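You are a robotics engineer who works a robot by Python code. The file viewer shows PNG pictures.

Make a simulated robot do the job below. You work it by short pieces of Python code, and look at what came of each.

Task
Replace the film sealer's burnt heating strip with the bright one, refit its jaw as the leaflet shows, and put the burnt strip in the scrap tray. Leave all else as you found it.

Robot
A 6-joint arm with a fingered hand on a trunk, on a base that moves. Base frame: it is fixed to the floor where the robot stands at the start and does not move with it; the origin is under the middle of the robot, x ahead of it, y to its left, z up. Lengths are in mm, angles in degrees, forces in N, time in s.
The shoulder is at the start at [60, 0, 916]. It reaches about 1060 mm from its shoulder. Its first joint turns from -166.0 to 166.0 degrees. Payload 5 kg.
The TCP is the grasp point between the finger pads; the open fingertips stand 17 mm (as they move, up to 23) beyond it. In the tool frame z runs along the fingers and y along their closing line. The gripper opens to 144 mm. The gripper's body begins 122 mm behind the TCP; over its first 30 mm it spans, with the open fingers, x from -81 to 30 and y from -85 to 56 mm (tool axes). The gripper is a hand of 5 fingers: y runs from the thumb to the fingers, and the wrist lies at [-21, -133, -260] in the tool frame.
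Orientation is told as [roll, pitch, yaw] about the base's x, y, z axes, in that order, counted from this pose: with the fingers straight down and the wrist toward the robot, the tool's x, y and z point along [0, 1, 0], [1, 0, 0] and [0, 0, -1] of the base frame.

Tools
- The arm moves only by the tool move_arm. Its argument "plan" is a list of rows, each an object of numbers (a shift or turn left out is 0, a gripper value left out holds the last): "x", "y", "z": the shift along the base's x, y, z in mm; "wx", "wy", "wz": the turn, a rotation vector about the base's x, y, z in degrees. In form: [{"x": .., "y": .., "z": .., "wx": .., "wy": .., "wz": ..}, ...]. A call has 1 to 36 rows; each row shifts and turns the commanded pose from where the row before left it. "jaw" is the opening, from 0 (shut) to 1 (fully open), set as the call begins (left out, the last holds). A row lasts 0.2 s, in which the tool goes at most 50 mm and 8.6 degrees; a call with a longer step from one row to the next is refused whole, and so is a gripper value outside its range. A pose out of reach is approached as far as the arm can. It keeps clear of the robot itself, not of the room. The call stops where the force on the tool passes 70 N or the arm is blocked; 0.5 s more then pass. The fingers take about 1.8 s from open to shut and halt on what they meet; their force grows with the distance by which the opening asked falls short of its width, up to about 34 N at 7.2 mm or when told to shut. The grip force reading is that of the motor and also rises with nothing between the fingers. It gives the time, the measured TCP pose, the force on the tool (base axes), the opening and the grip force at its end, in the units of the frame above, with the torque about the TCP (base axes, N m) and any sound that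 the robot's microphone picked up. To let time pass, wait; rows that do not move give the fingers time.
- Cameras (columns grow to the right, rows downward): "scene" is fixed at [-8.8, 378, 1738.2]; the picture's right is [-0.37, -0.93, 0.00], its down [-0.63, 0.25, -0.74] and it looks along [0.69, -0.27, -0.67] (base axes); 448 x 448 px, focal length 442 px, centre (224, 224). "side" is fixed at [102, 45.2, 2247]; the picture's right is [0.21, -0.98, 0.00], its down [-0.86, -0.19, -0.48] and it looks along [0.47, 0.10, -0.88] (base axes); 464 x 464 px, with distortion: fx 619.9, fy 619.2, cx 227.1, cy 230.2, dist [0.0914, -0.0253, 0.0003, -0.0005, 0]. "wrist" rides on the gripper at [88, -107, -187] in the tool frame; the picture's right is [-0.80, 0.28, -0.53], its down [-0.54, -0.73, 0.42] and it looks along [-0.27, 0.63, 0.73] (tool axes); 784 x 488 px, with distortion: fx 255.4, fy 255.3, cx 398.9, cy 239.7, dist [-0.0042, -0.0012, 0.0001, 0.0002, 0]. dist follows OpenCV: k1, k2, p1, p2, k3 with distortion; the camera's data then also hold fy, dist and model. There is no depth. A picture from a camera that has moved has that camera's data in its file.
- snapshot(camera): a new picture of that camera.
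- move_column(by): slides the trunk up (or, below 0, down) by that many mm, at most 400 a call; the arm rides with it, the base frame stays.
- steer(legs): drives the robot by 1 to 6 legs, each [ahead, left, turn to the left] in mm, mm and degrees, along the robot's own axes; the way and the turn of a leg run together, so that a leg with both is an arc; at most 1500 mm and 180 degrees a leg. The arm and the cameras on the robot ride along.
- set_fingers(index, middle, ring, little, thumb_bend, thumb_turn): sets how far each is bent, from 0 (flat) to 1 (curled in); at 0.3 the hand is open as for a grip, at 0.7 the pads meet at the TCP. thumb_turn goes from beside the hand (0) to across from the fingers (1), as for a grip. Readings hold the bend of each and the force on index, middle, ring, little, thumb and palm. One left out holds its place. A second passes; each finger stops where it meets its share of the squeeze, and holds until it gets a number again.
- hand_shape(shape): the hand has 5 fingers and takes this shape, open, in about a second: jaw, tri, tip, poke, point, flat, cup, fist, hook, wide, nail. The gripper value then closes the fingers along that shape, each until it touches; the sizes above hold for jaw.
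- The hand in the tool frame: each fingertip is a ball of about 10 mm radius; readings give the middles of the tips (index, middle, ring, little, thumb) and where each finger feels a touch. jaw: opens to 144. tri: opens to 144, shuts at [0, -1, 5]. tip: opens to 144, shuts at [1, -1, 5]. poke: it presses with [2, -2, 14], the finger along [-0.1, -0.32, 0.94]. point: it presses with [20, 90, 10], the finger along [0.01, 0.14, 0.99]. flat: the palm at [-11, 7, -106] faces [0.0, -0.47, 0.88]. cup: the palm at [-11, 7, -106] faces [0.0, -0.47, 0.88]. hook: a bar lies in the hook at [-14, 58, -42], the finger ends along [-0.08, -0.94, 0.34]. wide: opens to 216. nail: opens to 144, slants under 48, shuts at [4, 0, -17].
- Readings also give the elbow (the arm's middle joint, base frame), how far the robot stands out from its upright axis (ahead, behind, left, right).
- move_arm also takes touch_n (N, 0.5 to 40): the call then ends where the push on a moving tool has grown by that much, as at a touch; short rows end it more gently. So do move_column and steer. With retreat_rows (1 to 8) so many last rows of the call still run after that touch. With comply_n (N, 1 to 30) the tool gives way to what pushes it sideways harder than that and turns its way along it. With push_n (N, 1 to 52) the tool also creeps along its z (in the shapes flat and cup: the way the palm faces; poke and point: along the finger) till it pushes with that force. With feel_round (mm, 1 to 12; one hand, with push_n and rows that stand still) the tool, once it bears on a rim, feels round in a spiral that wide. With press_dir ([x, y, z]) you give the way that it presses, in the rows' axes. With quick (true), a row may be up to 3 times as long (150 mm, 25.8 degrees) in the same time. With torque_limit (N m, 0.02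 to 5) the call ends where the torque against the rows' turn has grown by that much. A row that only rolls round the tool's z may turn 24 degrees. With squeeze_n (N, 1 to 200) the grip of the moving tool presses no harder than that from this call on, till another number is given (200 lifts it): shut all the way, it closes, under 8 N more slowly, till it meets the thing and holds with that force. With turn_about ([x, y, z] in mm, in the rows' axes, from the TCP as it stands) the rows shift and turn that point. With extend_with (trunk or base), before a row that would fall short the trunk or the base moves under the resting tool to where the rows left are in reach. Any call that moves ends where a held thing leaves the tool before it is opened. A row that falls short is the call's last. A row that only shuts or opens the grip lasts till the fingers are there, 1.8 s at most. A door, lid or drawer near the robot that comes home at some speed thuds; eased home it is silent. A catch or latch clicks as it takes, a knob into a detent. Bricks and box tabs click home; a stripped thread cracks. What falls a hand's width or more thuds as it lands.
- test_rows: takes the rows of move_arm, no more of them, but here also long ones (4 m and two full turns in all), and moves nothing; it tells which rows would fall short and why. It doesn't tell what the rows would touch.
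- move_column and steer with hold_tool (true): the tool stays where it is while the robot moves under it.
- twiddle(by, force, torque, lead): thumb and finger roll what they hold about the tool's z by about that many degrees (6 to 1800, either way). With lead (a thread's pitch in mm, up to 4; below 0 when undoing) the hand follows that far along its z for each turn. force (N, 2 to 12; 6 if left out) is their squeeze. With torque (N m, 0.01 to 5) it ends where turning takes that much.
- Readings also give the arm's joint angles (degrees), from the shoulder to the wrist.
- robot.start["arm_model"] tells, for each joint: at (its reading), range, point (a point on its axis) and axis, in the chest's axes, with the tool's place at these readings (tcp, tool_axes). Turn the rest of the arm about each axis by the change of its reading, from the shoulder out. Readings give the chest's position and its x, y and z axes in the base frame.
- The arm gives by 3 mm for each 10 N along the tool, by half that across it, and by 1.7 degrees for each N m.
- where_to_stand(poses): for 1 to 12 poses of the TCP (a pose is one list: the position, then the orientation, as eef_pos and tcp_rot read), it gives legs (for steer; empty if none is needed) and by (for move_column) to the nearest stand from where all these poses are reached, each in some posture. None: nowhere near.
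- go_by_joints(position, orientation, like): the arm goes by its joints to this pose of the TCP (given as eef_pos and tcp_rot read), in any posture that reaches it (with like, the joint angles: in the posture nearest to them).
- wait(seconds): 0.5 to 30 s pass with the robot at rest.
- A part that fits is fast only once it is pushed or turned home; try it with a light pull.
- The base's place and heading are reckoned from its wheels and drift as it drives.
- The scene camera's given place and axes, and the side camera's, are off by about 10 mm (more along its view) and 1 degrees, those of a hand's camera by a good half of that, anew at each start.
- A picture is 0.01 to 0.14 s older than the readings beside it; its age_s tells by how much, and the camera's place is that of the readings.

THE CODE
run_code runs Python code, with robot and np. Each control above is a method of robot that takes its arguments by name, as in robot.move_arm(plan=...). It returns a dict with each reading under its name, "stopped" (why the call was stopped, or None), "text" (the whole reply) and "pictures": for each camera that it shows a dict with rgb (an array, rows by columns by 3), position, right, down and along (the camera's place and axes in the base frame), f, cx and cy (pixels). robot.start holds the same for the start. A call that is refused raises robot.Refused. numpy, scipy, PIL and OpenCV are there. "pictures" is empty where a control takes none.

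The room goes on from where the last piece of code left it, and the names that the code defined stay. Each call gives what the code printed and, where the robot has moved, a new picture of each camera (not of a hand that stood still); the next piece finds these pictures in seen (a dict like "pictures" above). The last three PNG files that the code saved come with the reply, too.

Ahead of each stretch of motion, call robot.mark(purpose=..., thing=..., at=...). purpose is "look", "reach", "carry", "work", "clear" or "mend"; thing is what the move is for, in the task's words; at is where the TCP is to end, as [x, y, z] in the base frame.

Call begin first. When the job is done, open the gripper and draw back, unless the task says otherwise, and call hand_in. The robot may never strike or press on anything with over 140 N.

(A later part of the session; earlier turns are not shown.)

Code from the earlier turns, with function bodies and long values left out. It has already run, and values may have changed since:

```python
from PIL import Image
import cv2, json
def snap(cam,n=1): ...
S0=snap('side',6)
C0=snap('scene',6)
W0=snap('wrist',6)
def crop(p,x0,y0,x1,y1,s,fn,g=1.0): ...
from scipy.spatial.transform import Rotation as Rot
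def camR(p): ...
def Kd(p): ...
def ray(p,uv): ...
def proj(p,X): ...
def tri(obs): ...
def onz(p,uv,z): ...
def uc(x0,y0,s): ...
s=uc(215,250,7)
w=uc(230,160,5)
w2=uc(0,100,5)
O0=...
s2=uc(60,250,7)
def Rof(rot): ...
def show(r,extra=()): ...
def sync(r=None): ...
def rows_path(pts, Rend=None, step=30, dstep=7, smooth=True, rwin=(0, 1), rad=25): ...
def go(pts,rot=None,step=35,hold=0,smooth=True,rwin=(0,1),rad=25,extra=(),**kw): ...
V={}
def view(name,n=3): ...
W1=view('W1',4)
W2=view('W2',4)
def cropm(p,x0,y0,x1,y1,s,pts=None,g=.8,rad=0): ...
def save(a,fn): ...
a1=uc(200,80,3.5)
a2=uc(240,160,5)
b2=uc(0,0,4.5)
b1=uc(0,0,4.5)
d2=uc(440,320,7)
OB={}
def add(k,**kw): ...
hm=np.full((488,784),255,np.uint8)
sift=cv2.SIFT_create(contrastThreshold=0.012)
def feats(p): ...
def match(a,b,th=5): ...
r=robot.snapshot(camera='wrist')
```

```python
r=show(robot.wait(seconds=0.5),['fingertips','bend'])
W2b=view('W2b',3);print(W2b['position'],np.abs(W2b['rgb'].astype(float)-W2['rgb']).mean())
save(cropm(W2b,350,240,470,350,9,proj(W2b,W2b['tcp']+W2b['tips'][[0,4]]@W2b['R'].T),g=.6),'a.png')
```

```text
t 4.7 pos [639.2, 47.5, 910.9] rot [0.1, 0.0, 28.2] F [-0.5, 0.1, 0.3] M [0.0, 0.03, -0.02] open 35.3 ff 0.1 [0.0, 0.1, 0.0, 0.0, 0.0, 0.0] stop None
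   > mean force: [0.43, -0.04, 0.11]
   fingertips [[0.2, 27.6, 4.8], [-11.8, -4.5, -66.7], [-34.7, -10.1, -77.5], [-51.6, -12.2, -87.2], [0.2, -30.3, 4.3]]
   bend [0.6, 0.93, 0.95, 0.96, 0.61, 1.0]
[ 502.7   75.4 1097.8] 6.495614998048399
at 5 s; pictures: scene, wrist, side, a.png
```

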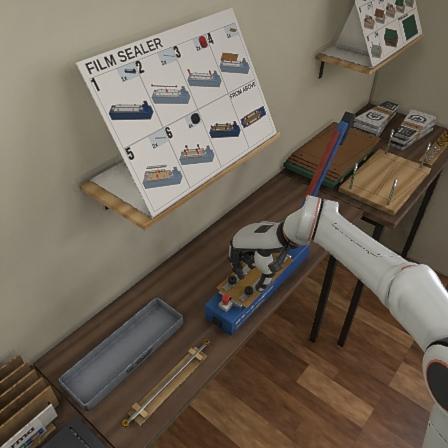

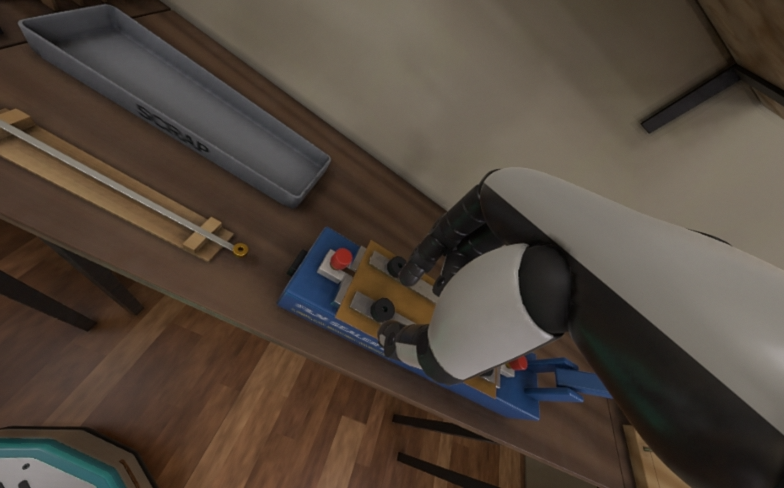

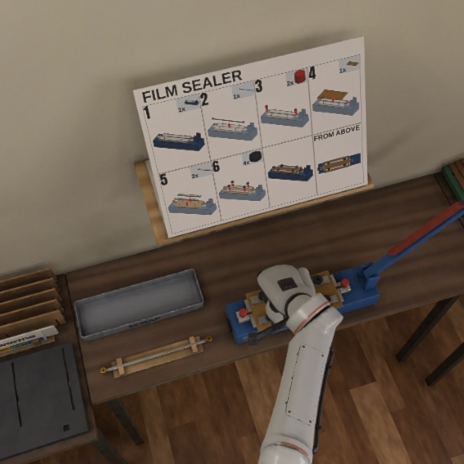

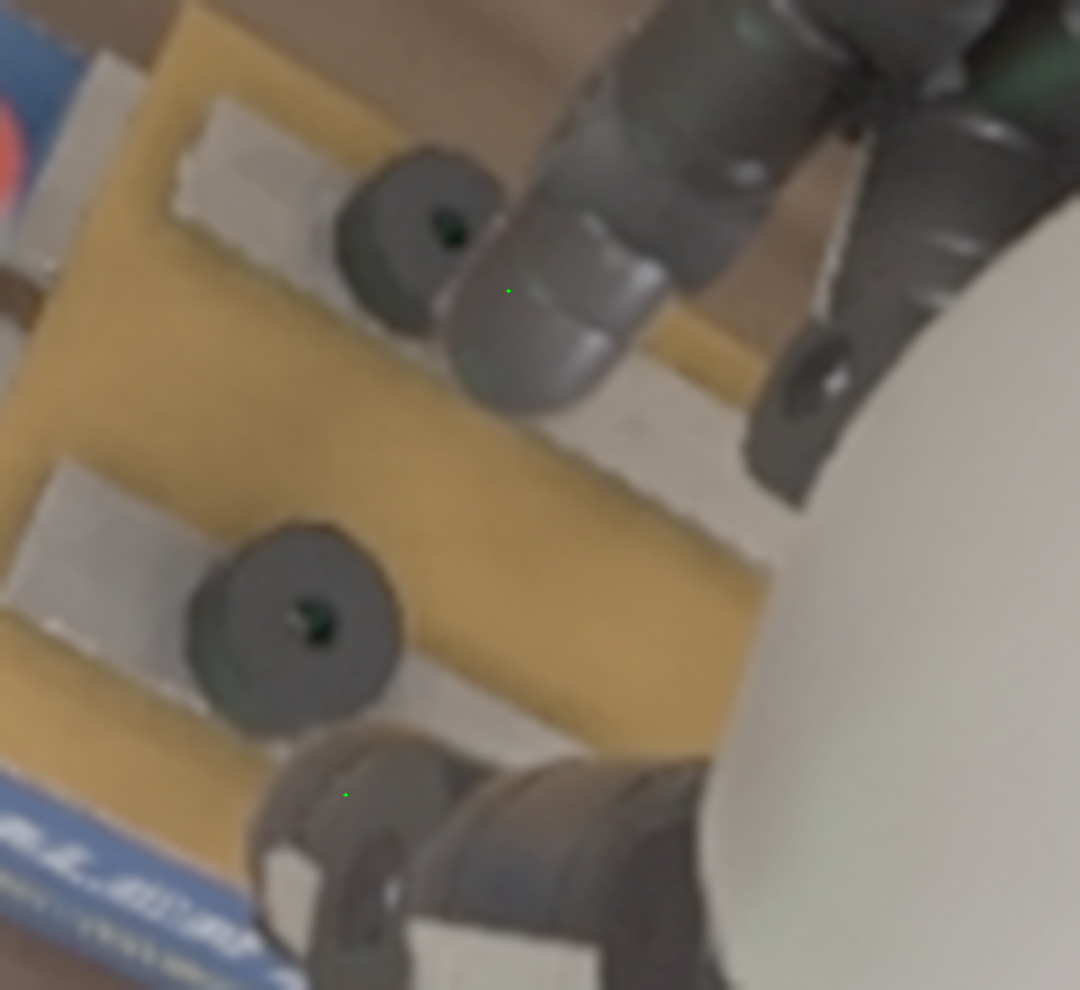

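```python
from scipy.sparse import lil_matrix
allW=[W0,W1,W2,W2b]
Tc=np.mean([p['R'].T@(p['position']-p['tcp']) for p in allW],0)
Rc=Rot.from_matrix([p['R'].T@camR(p) for p in allW]).mean().as_matrix()
print(Tc,Rc.T)
Tc0=np.array([88.,-107,-187]); Rc0=Rc.copy()
def toolpose(p):
    # blend the two noisy reports of the same pose
    Rb=camR(p)@Rc0.T; R=Rot.from_matrix([p['R'],Rb]).mean().as_matrix()
    return p['tcp'].copy(),R
def projn(p,Xc):
    K,d=Kd(p); x=Xc[...,0]/Xc[...,2];y=Xc[...,1]/Xc[...,2];r2=x*x+y*y
    k=1+d[0]*r2+d[1]*r2*r2
    xd=x*k+2*d[2]*x*y+d[3]*(r2+2*x*x);yd=y*k+d[2]*(r2+2*y*y)+2*d[3]*x*y
    return np.stack([K[0,0]*xd+K[0,2],K[1,1]*yd+K[1,2]],-1)
def rv(v): return Rot.from_rotvec(v,degrees=True).as_matrix()
tt=uc(350,240,9);t0=uc(330,200,7);t1=uc(330,225,7)
TIPS=[(W2b['tips'][0],tt(525,333)),(W2b['tips'][4],tt(365,840)),(W1['tips'][0],t1(569,305)),(W0['tips'][0],t0(603,228)),(W0['tips'][1],t0(722,310)),(W0['tips'][2],t0(860,368))]
SM=[]
for a,b in (('W0','W1'),('W1','W2'),('W0','W2')):
    for ka,kb,X,e in match(a,b,1.5): SM.append(({a:ka,b:kb},X))
GROUPS=[['FL','FR','NL'],['covFL','covNL','covNR','covFR'],['redL','redR'],['eyeR','eyeL'],['trayFL','trayNL','trayFR','trayNR'],['baseNLt','baseFLt','baseNRt'],['restNL','restNR','restFR'],['barNLn','barNLf','barFLn','barFLf'],['blkA','blkB','blkC'],['leafTL','leafTR'],['leafBL','leafBR'],['baseNLb','tabFL']]
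def BA(wv,fixed=('S0','C0'),extra=None,sig=(0.5,0.12),verbose=True):
    global Tc,Rc,PT,CAM
    names=[k for k in OB if len([v for v in OB[k] if v in wv or v in fixed])>=2]
    X0=[tri([(V[v],uv) for v,uv in OB[k].items() if v in wv or v in fixed])[0] for k in names]
    sm=[m for m in SM if all(v in wv for v in m[0])]
    X0+= [m[1] for m in sm]
    obs=[(i,v,uv,.45 if v in wv else .35) for i,k in enumerate(names) for v,uv in OB[k].items() if v in wv or v in fixed]
    obs+=[(len(names)+i,v,uv,.4) for i,m in enumerate(sm) for v,uv in m[0].items()]
    fl=[len(names)+i for i,m in enumerate(sm) if m[1][2]<110 and all(uv[1]>290 and uv[0]<530 for uv in m[0].values())]
    cams=list(wv)+list(fixed);nc=len(cams);o=8+6*nc
    base={v:toolpose(V[v]) for v in wv}
    ci=np.array([cams.index(x[1]) for x in obs]);pi=np.array([x[0] for x in obs]);uv=np.array([x[2] for x in obs]);sg=np.array([x[3] for x in obs])
    def poses(x):
        T=Tc0+x[:3];R_=rv(x[3:6])@Rc0;out=[]
        for j,v in enumerate(cams):
            d=x[8+6*j:14+6*j]
            if v in wv:
                p,R=base[v];R=rv(d[3:])@R;out.append((p+d[:3]+R@T,R@R_))
            else: out.append((V[v]['position']+d[:3],rv(d[3:])@camR(V[v])))
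        return T,R_,out
    gp=[(names.index(g[0]),names.index(k)) for g in [[k for k in g if k in names] for g in GROUPS] for k in g[1:]]
    def f(x):
        T,R_,ps=poses(x);X=x[o:].reshape(-1,3);res=np.zeros((len(obs),2))
        for j,v in enumerate(cams):
            m=ci==j; res[m]=projn(V[v],(X[pi[m]]-ps[j][0])@ps[j][1])-uv[m]
        rr=(res/sg[:,None]); n=np.linalg.norm(rr,axis=1,keepdims=True); rr=rr/np.sqrt(1+(n/2.5))
        pr=[x[:3]/4,x[3:6]/.6,x[6:8]]
        for j,v in enumerate(cams):
            d=x[8+6*j:14+6*j]; pr.append(d/np.repeat(sig if v in wv else (12,1.),3))
        tp=(projn(W0,(np.array([t[0] for t in TIPS])-T)@R_)-np.array([t[1] for t in TIPS])).ravel()/.7
        g=np.array([(X[a,2]-X[b,2])/.3 for a,b in gp]); fz=X[fl,2]/3
        ex=extra(dict(zip(names,X))) if extra else np.zeros(0)
        f.last=(res,tp*.7)
        return np.concatenate([rr.ravel(),*pr,tp,g,fz,ex])
    x=np.r_[np.zeros(o),np.ravel(X0)];r0=f(x)
    S=lil_matrix((len(r0),len(x)),dtype=int);S[:,:6]=1
    for n_,(i,j) in enumerate(zip(pi,ci)): S[2*n_:2*n_+2,8+6*j:14+6*j]=1;S[2*n_:2*n_+2,o+3*i:o+3*i+3]=1
    k=2*len(obs)
    for i in range(o): S[k+i,i]=1
    k+=o+2*len(TIPS)
    for a,b in gp: S[k,o+3*a+2]=1;S[k,o+3*b+2]=1;k+=1
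    for a in fl: S[k,o+3*a+2]=1;k+=1
    S[k:,o:o+3*len(names)]=1
    from scipy.optimize._numdiff import approx_derivative,group_columns
    from scipy.sparse.linalg import spsolve
    import scipy.sparse as sp
    S=S.tocsr();gr=group_columns(S);lam=1e-4
    for it in range(30):
        r0=f(x);J=approx_derivative(f,x,sparsity=(S,gr),abs_step=1e-4,method='2-point');H=(J.T@J).tocsc()
        while True:
            dx=-spsolve(H+lam*sp.diags(H.diagonal()+1e-6),J.T@r0)
            if (f(x+dx)**2).sum()<=(r0**2).sum() or lam>1e3: break
            lam*=10
        x=x+dx;lam=max(lam/10,1e-9)
        if np.abs(dx[:o]).max()<.003: break
    r0=f(x);T,R_,ps=poses(x);Tc,Rc=T,R_;PT=dict(zip(names,x[o:].reshape(-1,3)))
    CAM={}
    for j,v in enumerate(cams):
        q=dict(V[v]);q['position']=ps[j][0];q['right'],q['down'],q['along']=ps[j][1].T;CAM[v]=q
    if verbose:
        from scipy.sparse.linalg import splu
        lu=splu(H+1e-9*sp.eye(len(x),format='csc'));cov=lu.solve(np.eye(len(x))[:,:o+6])
        print('it',it,'cost',(r0**2).sum(),len(r0)-len(x),'handeye',x[:6],'sd',np.sqrt(np.diag(cov))[:6],'pt sd',np.sqrt(np.diag(cov))[o:o+3])
        for j,v in enumerate(cams): print(v,x[8+6*j:14+6*j])
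        print('tips',f.last[1])
        for i,k in enumerate(names): print(k,PT[k],np.abs(f.last[0][pi==i]).max().round(2))
BA(['W0','W1','W2'])
```

```text
[  89.82 -107.08 -186.52] [[-0.8   0.28 -0.53]
 [-0.54 -0.73  0.42]
 [-0.27  0.63  0.73]]
it 8 cost 585.8301099338136 820 handeye [ 1.58  4.67  0.82  0.33  0.68 -0.27] sd [1.03 0.88 1.36 0.18 0.14 0.22] pt sd [2.13 0.63 2.6 ]
W0 [-0.37 -0.53 -0.55 -0.06  0.06  0.02]
W1 [0.46 0.31 0.51 0.06 0.02 0.01]
W2 [-0.09  0.24  0.05  0.03 -0.04 -0.05]
S0 [ 3.15 -8.01 -0.54  0.07 -0.03 -0.36]
C0 [ 2.18 -0.07 -0.39 -0.83 -0.33  0.42]
tips [ 0.6  -0.31 -0.1   0.94  0.02 -0.48 -0.03  0.24 -0.21 -0.56 -0.66 -0.03]
FL [686.24  74.15 876.98] 0.28
FR [753.55 -46.73 876.99] 0.12
NL [639.27  48.36 876.97] 0.33
redL [633.14 113.26 878.43] 0.65
covFL [688.44 118.1  857.51] 0.3
covNL [601.65  69.46 857.5 ] 0.47
covNR [ 705.57 -116.3   857.54] 0.58
covFR [792.63 -68.82 857.52] 0.17
baseNLb [583.55 116.75 785.86] 0.76
baseNLt [582.89 116.69 842.74] 1.03
baseFLt [657.09 159.48 842.74] 0.9
eyeR [577.56 184.91 807.33] 0.31
eyeL [452.17 409.93 807.32] 0.07
trayFL [596.87 527.23 815.33] 0.45
trayNL [517.16 481.35 815.32] 0.22
trayFR [743.56 264.26 815.33] 0.66
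trayNR [663.   219.02 815.34] 1.39
leafTL [ 766.2   339.35 1443.74] 0.13
leafTR [ 965.76  -24.56 1443.7 ] 0.27
leafBL [ 635.99  267.69 1183.54] 0.26
leafBR [ 839.75  -96.78 1183.56] 0.22
shelfNL [ 616.49  285.56 1184.79] 0.5
shelfNR [ 845.75 -110.74 1177.95] 0.25
shelfFL [ 795.78  382.49 1181.33] 0.03
restNL [443.68 381.83 788.88] 0.15
restNR [550.08 191.76 788.85] 0.42
restFR [584.87 212.11 788.9 ] 0.28
blkA [572.91 235.24 797.08] 0.25
blkB [578.98 225.47 797.09] 0.88
blkC [538.33 214.97 797.06] 0.43
tabFL [678.22 585.9  785.82] 0.83
redR [ 757.64 -111.65  878.45] 0.12
baseNRt [ 759.24 -199.43  842.74] 0.15
barNLn [618.41  69.6  860.27] 0.57
barNLf [633.74  78.13 860.27] 0.31
barFLn [665.66  96.05 860.26] 0.21
barFLf [681.12 104.39 860.27] 0.48
at 5 s; pictures: none, as the robot has not moved
```

```python
YAW=29.1; OR=np.array([696.3,0.7,0])
def UV(u,v,z):
    a=np.radians(YAW); return OR+np.array([u*np.sin(a)+v*np.cos(a),-u*np.cos(a)+v*np.sin(a),z])
def toUV(X):
    a=np.radians(YAW); d=np.array(X,float)-OR; return np.stack([d[...,0]*np.sin(a)-d[...,1]*np.cos(a),d[...,0]*np.cos(a)+d[...,1]*np.sin(a),d[...,2]],-1)
for k in PT: print(k,toUV(PT[k]))
def fixcam(name,p):
    q=dict(CAM[name]);q['rgb']=p['rgb'];return q
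C1=fixcam('C0',snap('scene',3))
pts=[W2b['tcp']+W2b['R']@np.array([0,y,z]) for y in range(-100,81,20) for z in range(-140,21,20)]
save(cropm(C1,205,185,345,315,9,proj(C1,pts),g=.7),'a.png')
print('edge',toUV(onz(CAM['W0'],w2(700,880),785.8)),toUV(onz(CAM['W0'],w2(0,858),785.8)),toUV(onz(CAM['W0'],w(1000,615),785.8)))
```

```text
FL [-69.07  26.93 876.98]
FR [ 69.28  26.96 876.99]
NL [-69.38 -26.65 876.97]
redL [-129.07   -0.45  878.43]
covFL [-106.4    50.22  857.51]
covNL [-106.11  -49.26  857.5 ]
covNR [106.74 -48.8  857.54]
covFR [107.59  50.37 857.52]
baseNLb [-156.24  -42.07  785.86]
baseNLt [-156.5   -42.69  842.74]
baseFLt [-157.81   42.96  842.74]
eyeR [-218.71  -14.16  807.33]
eyeL [-476.31  -14.29  807.32]
trayFL [-508.43  169.2   815.33]
trayNL [-507.1    77.23  815.32]
trayFR [-207.31  169.48  815.33]
trayNR [-206.96   77.07  815.34]
leafTL [-261.91  225.78 1443.74]
leafTR [ 153.12  223.16 1443.7 ]
leafBL [-262.62   77.15 1183.54]
leafBR [ 154.94   77.93 1183.56]
shelfNL [-287.72   68.8  1184.79]
shelfNR [ 170.05   76.39 1177.95]
shelfFL [-285.22  272.61 1181.33]
restNL [-455.88  -35.37  788.88]
restNR [-238.06  -34.84  788.85]
restFR [-238.92    5.45  788.9 ]
blkA [-264.95    6.25  797.08]
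blkB [-253.46    6.8   797.09]
blkC [-264.05  -33.82  797.06]
tabFL [-520.13  268.81  785.82]
redR [128.    -1.04 878.45]
baseNRt [205.48 -42.34 842.74]
barNLn [-98.08 -34.55 860.27]
barNLf [-98.08 -17.01 860.27]
barFLn [-98.22  19.6  860.26]
barFLf [-97.98  37.17 860.27]
edge [-269.36  -74.28  785.8 ] [-369.66  -74.89  785.8 ] [165.11 -68.91 785.8 ]
at 5 s; pictures: a.png
```

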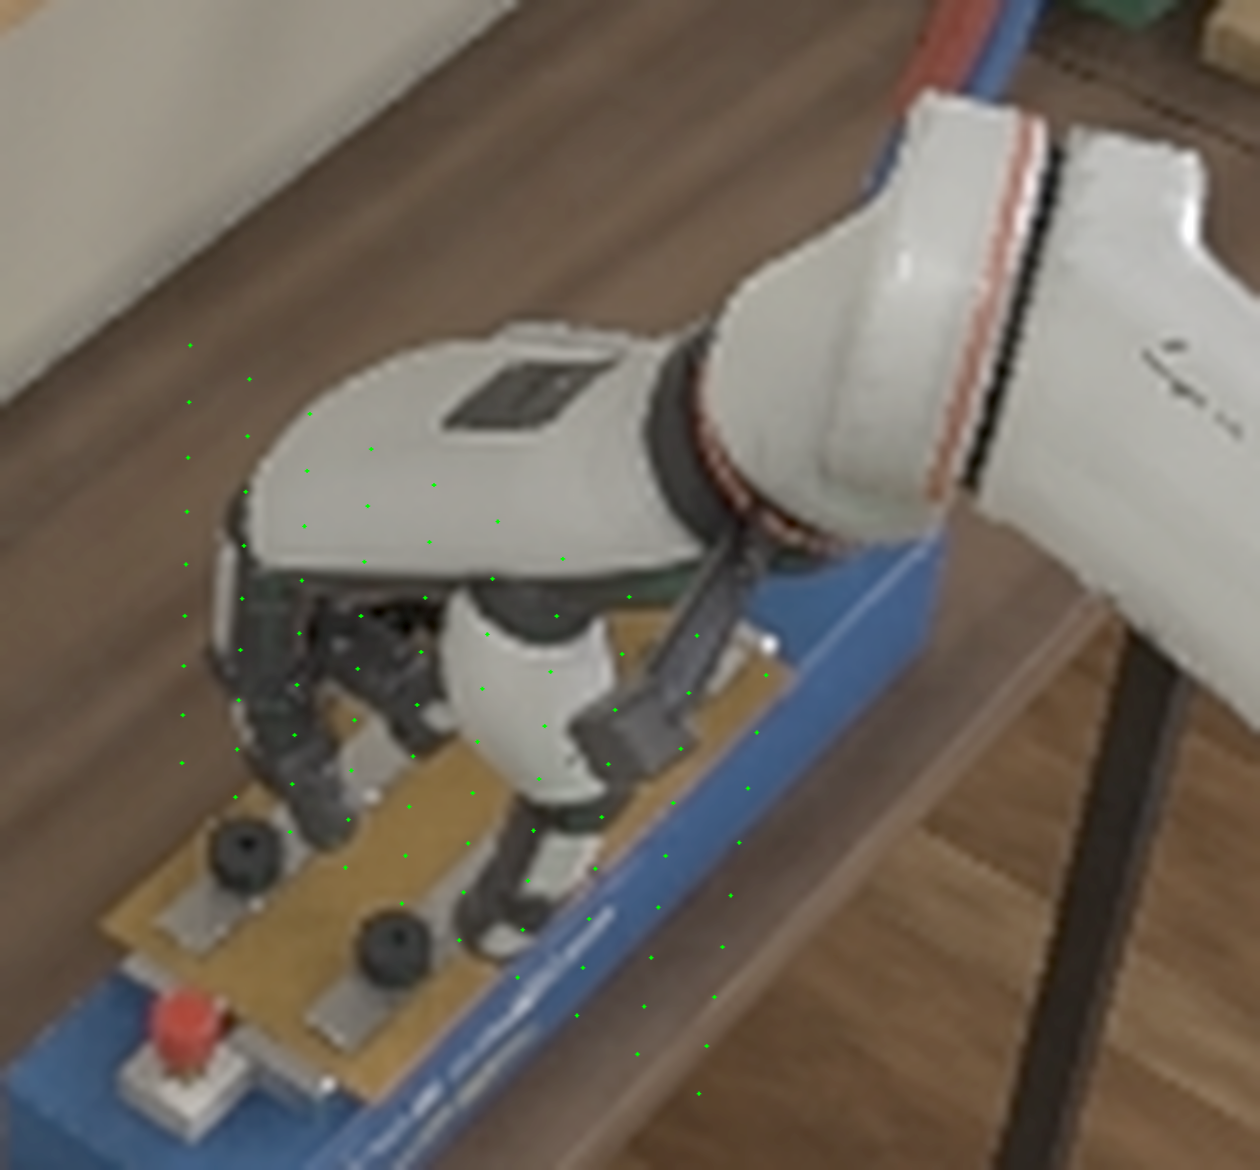

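```python
ROT=[0,0,YAW]
def wcam(p):
    t,R=toolpose(p); q=dict(p); q['position']=t+R@Tc; q['right'],q['down'],q['along']=(R@Rc).T; return q
def circ(c,r,n=24): 
    a=np.linspace(0,2*np.pi,n,endpoint=False); return np.array(c)+np.c_[r*np.cos(a),r*np.sin(a),0*a]
def T2W(x,rot=None): return Rof(rot or ROT)@np.array(x,float)
ERR=np.array([-.8,-.4,-1.1])
PIN=np.array([0.3,-0.7,0])
tgt=np.r_[PT['NL'][:2],876.5]-T2W(PIN)
robot.mark(purpose='reach',thing='near-left black nut',at=tgt.tolist())
go(tgt-ERR,ROT,step=8,touch_n=4,extra=['fingertips'])
W3=view('W3',3);q=wcam(W3)
pts=np.vstack([circ(PT['NL'],11.5),circ(PT['NL']-[0,0,16.7],11.5),[PT[k] for k in PT]])
save(cropm(q,320,230,470,360,8,proj(q,pts),g=.6),'a.png')
```

```text
t 6.6 pos [641.4, 49.5, 876.3] rot [0.1, 0.3, 29.2] F [0.5, -0.2, -0.2] M [0.0, -0.02, 0.0] open 35.3 ff 0.2 [0.1, 0.0, 0.0, 0.0, 0.0, 0.1] stop None
   > joints allow a turn about the tool's z of: [20.0, -90.0]
   fingertips [[0.2, 27.6, 4.8], [-11.8, -4.5, -66.7], [-34.7, -10.1, -77.5], [-51.6, -12.2, -87.2], [0.2, -30.3, 4.3]]
at 7 s; pictures: scene, wrist, side, a.png
```

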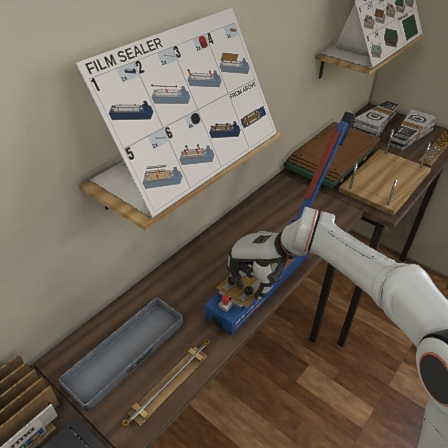

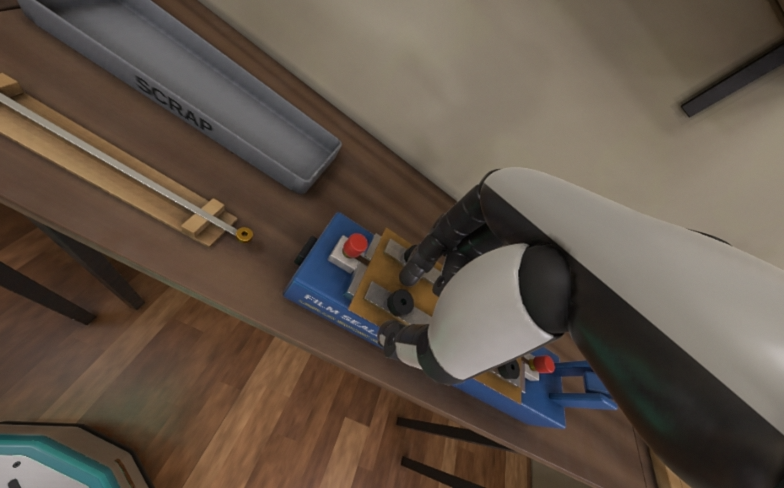

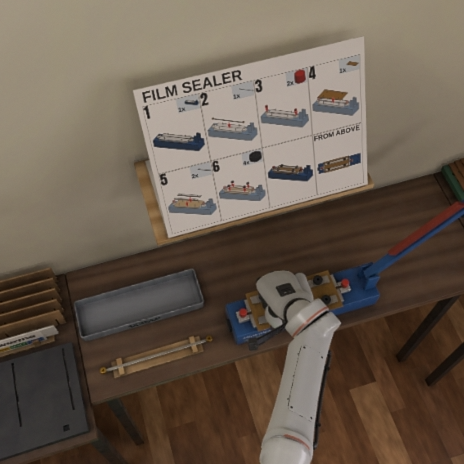

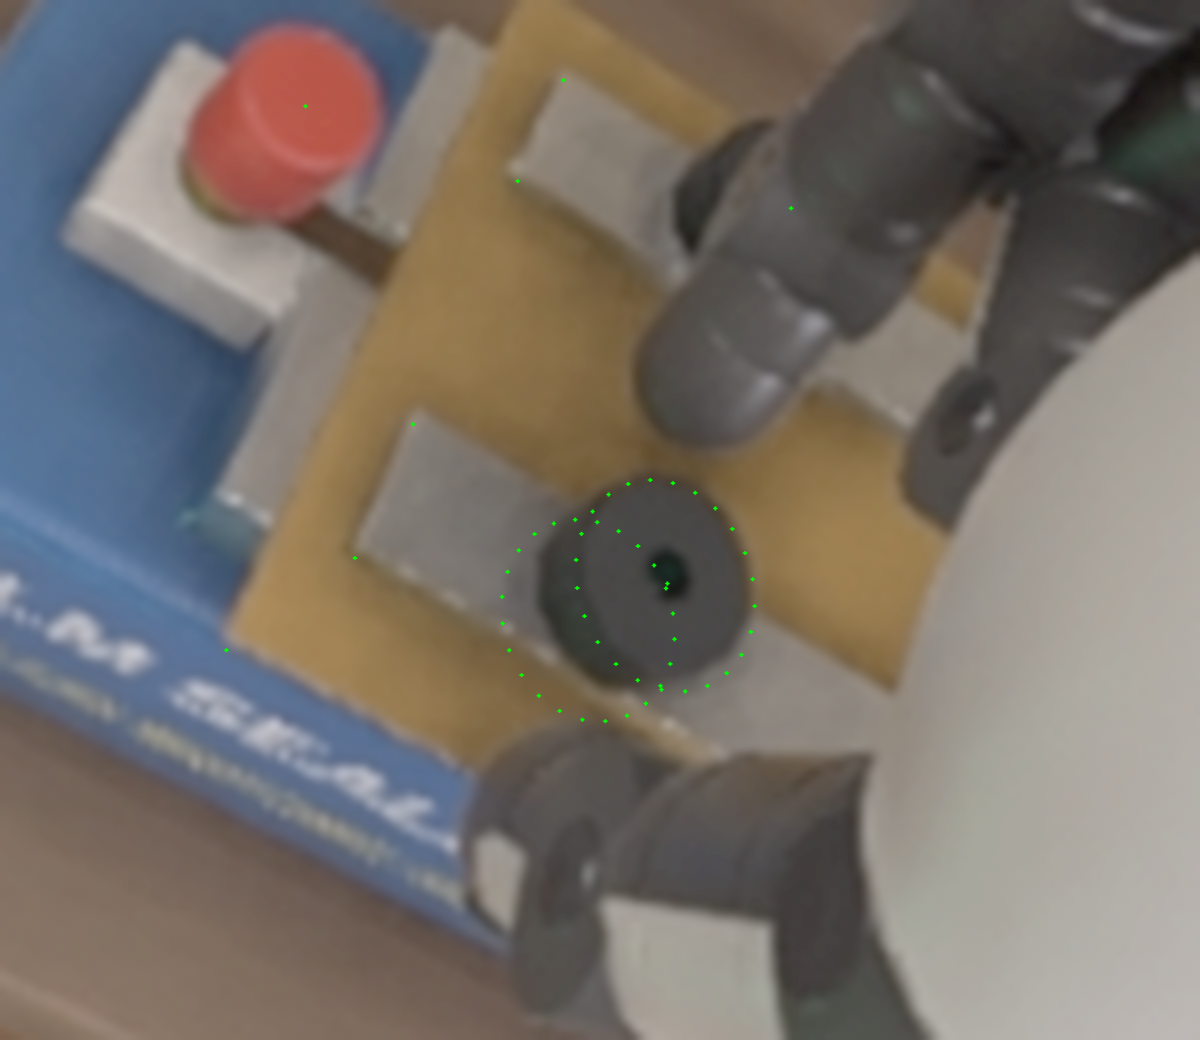

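```python
robot.mark(purpose='work',thing='near-left black nut',at=(tgt+[0,0,1]).tolist())
r=robot.twiddle(by=-360,lead=-1.0,force=8);show(r,['fingertips']);sync(r)
W4=view('W4',3);q=wcam(W4)
save(cropm(q,320,230,470,360,8,proj(q,pts),g=.6),'a.png')
```

```text
t 76.1 pos [642.2, 49.2, 876.4] rot [-1.3, -0.8, 98.4] F [0.6, 0.6, 0.3] M [-0.01, 0.02, -0.03] open 26.7 ff 0.0 [0.8, 0.0, 0.0, 0.0, 0.0, 0.0] stop None
   > mean force: [0.14, 0.21, 0.08]
   > touch: [[5.1, 26.3, 18.2], -, -, -, -]
   > fingers rolled: -310.0
   > strokes: 7
   fingertips [[1.6, 23.9, 6.2], [-11.0, -3.6, -80.4], [-36.1, -8.1, -91.3], [-53.0, -9.2, -97.9], [0.6, -24.9, 4.3]]
at 76 s; pictures: scene, wrist, side, a.png
```

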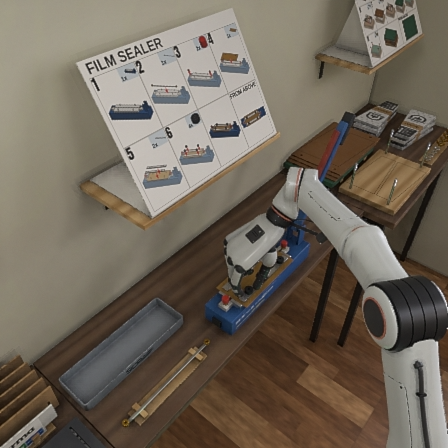

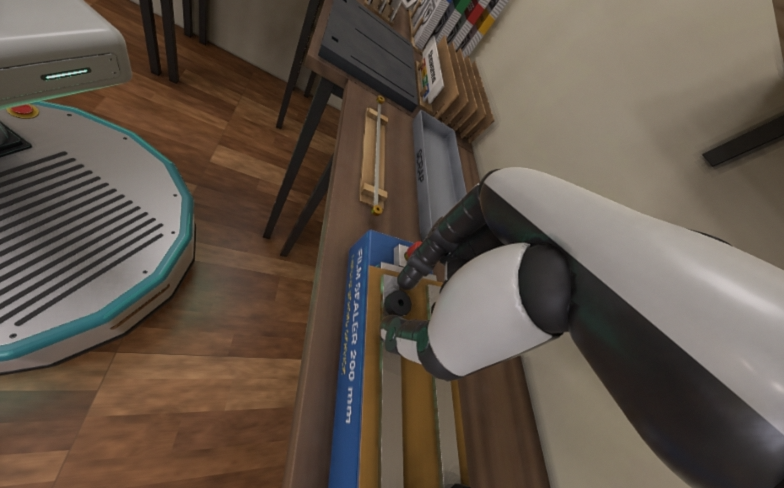

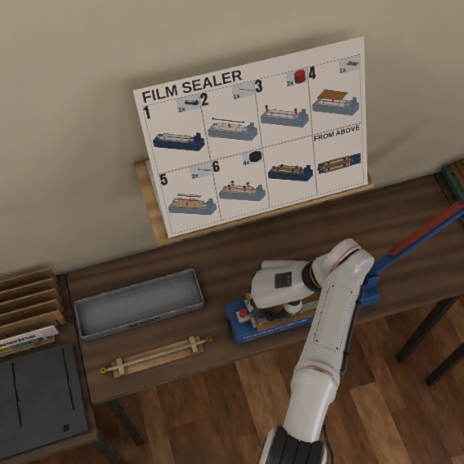

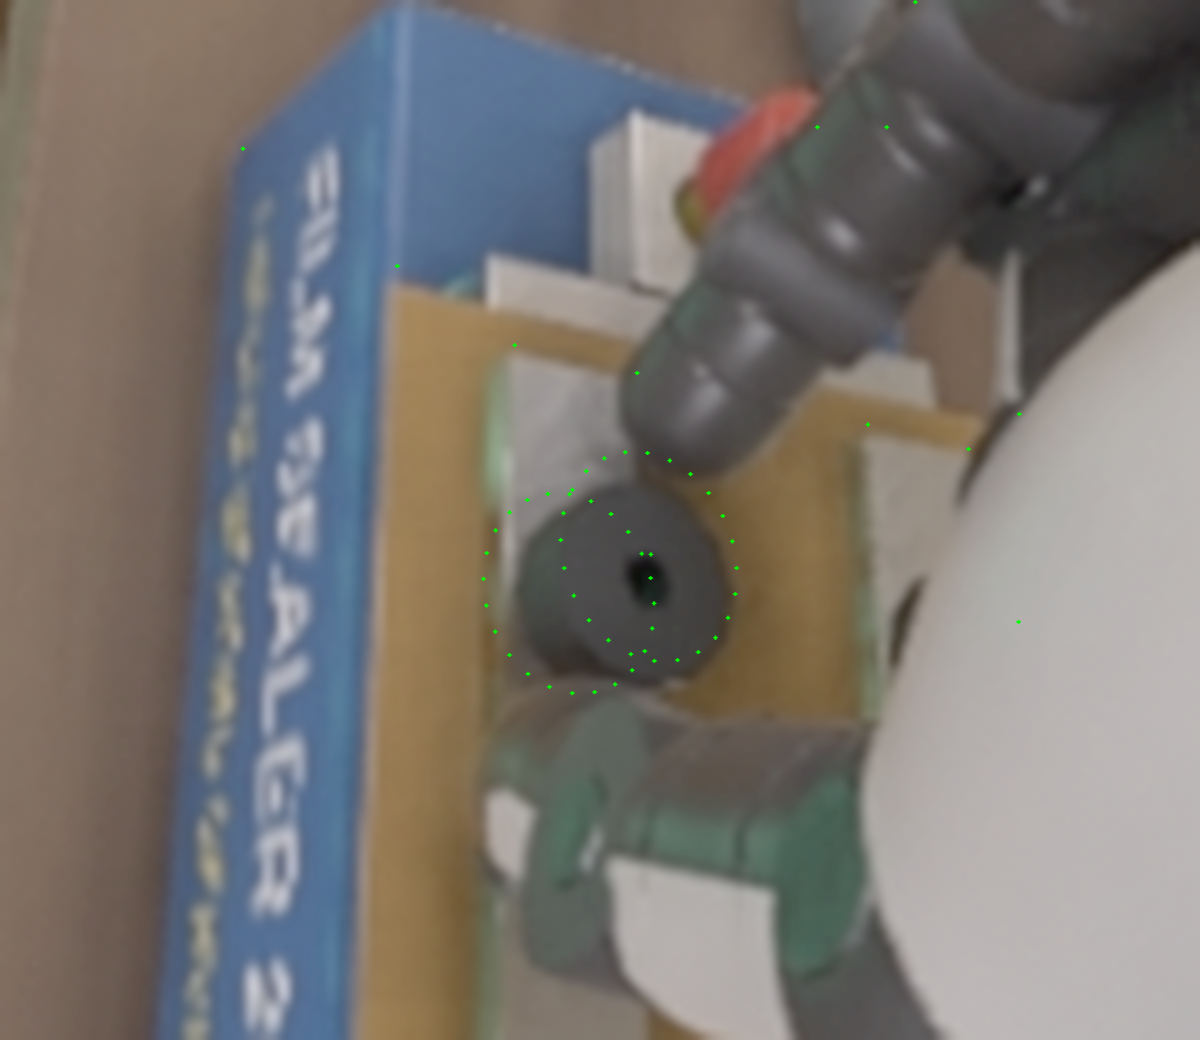

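```python
print(r['text'])
S1=fixcam('S0',snap('side',3));C1=fixcam('C0',snap('scene',3))
def dif(a,b): 
    a=a['rgb'].astype(float);b=b['rgb'].astype(float); return {'rgb':np.clip(128+3*(a*np.median(b/np.maximum(a,1))-b),0,255).astype(np.uint8)}
save(np.vstack([cropm(dif(S1,S0),215,250,395,360,6,g=1),cropm(dif(C1,C0),170,240,350,350,6,g=1)]),'c.png')
allp=np.array([PT[k] for k in PT if not k.startswith(('leaf','shelf'))])
save(cropm(q,330,80,490,280,7,proj(q,allp)),'a.png')
q3=wcam(W3);save(cropm(q3,170,120,420,340,6,proj(q3,allp)),'b.png')
```

```text
t: 76.1
eef_pos: [642.2, 49.2, 876.4]
tcp_rot: [-1.3, -0.8, 98.4]
wrist_force: [0.6, 0.6, 0.3]
mean force: [0.14, 0.21, 0.08]
moment: [-0.01, 0.02, -0.03]
opening: 26.7
finger_force: 0.0
shape: tip
bend: [0.61, 1.0, 1.0, 1.0, 0.62, 1.0]
finger forces: [0.8, 0.0, 0.0, 0.0, 0.0, 0.0]
fingertips: [[1.6, 23.9, 6.2], [-11.0, -3.6, -80.4], [-36.1, -8.1, -91.3], [-53.0, -9.2, -97.9], [0.6, -24.9, 4.3]]
touch: [[5.1, 26.3, 18.2], -, -, -, -]
joint angles: [7.8, 30.8, 0.0, 73.4, 3.1, 105.7, -145.6]
elbow: [275.5, -25.4, 1199.8]
trunk travel left (down, up): [-325.0, 265.0]
robot x, y, heading: [-1.0, 0.9, 0.3]
stands out: [745.0, 319.0, 319.0, 319.0]
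chest position: [1.0, 0.1, 916.1]
chest axes: [[1.0, 0.0, -0.0014], [0.0, 1.0, -0.0003], [0.0014, 0.0003, 1.0]]
fingers rolled: -310.0
strokes: 7
at 76 s; pictures: c.png, a.png, b.png
```

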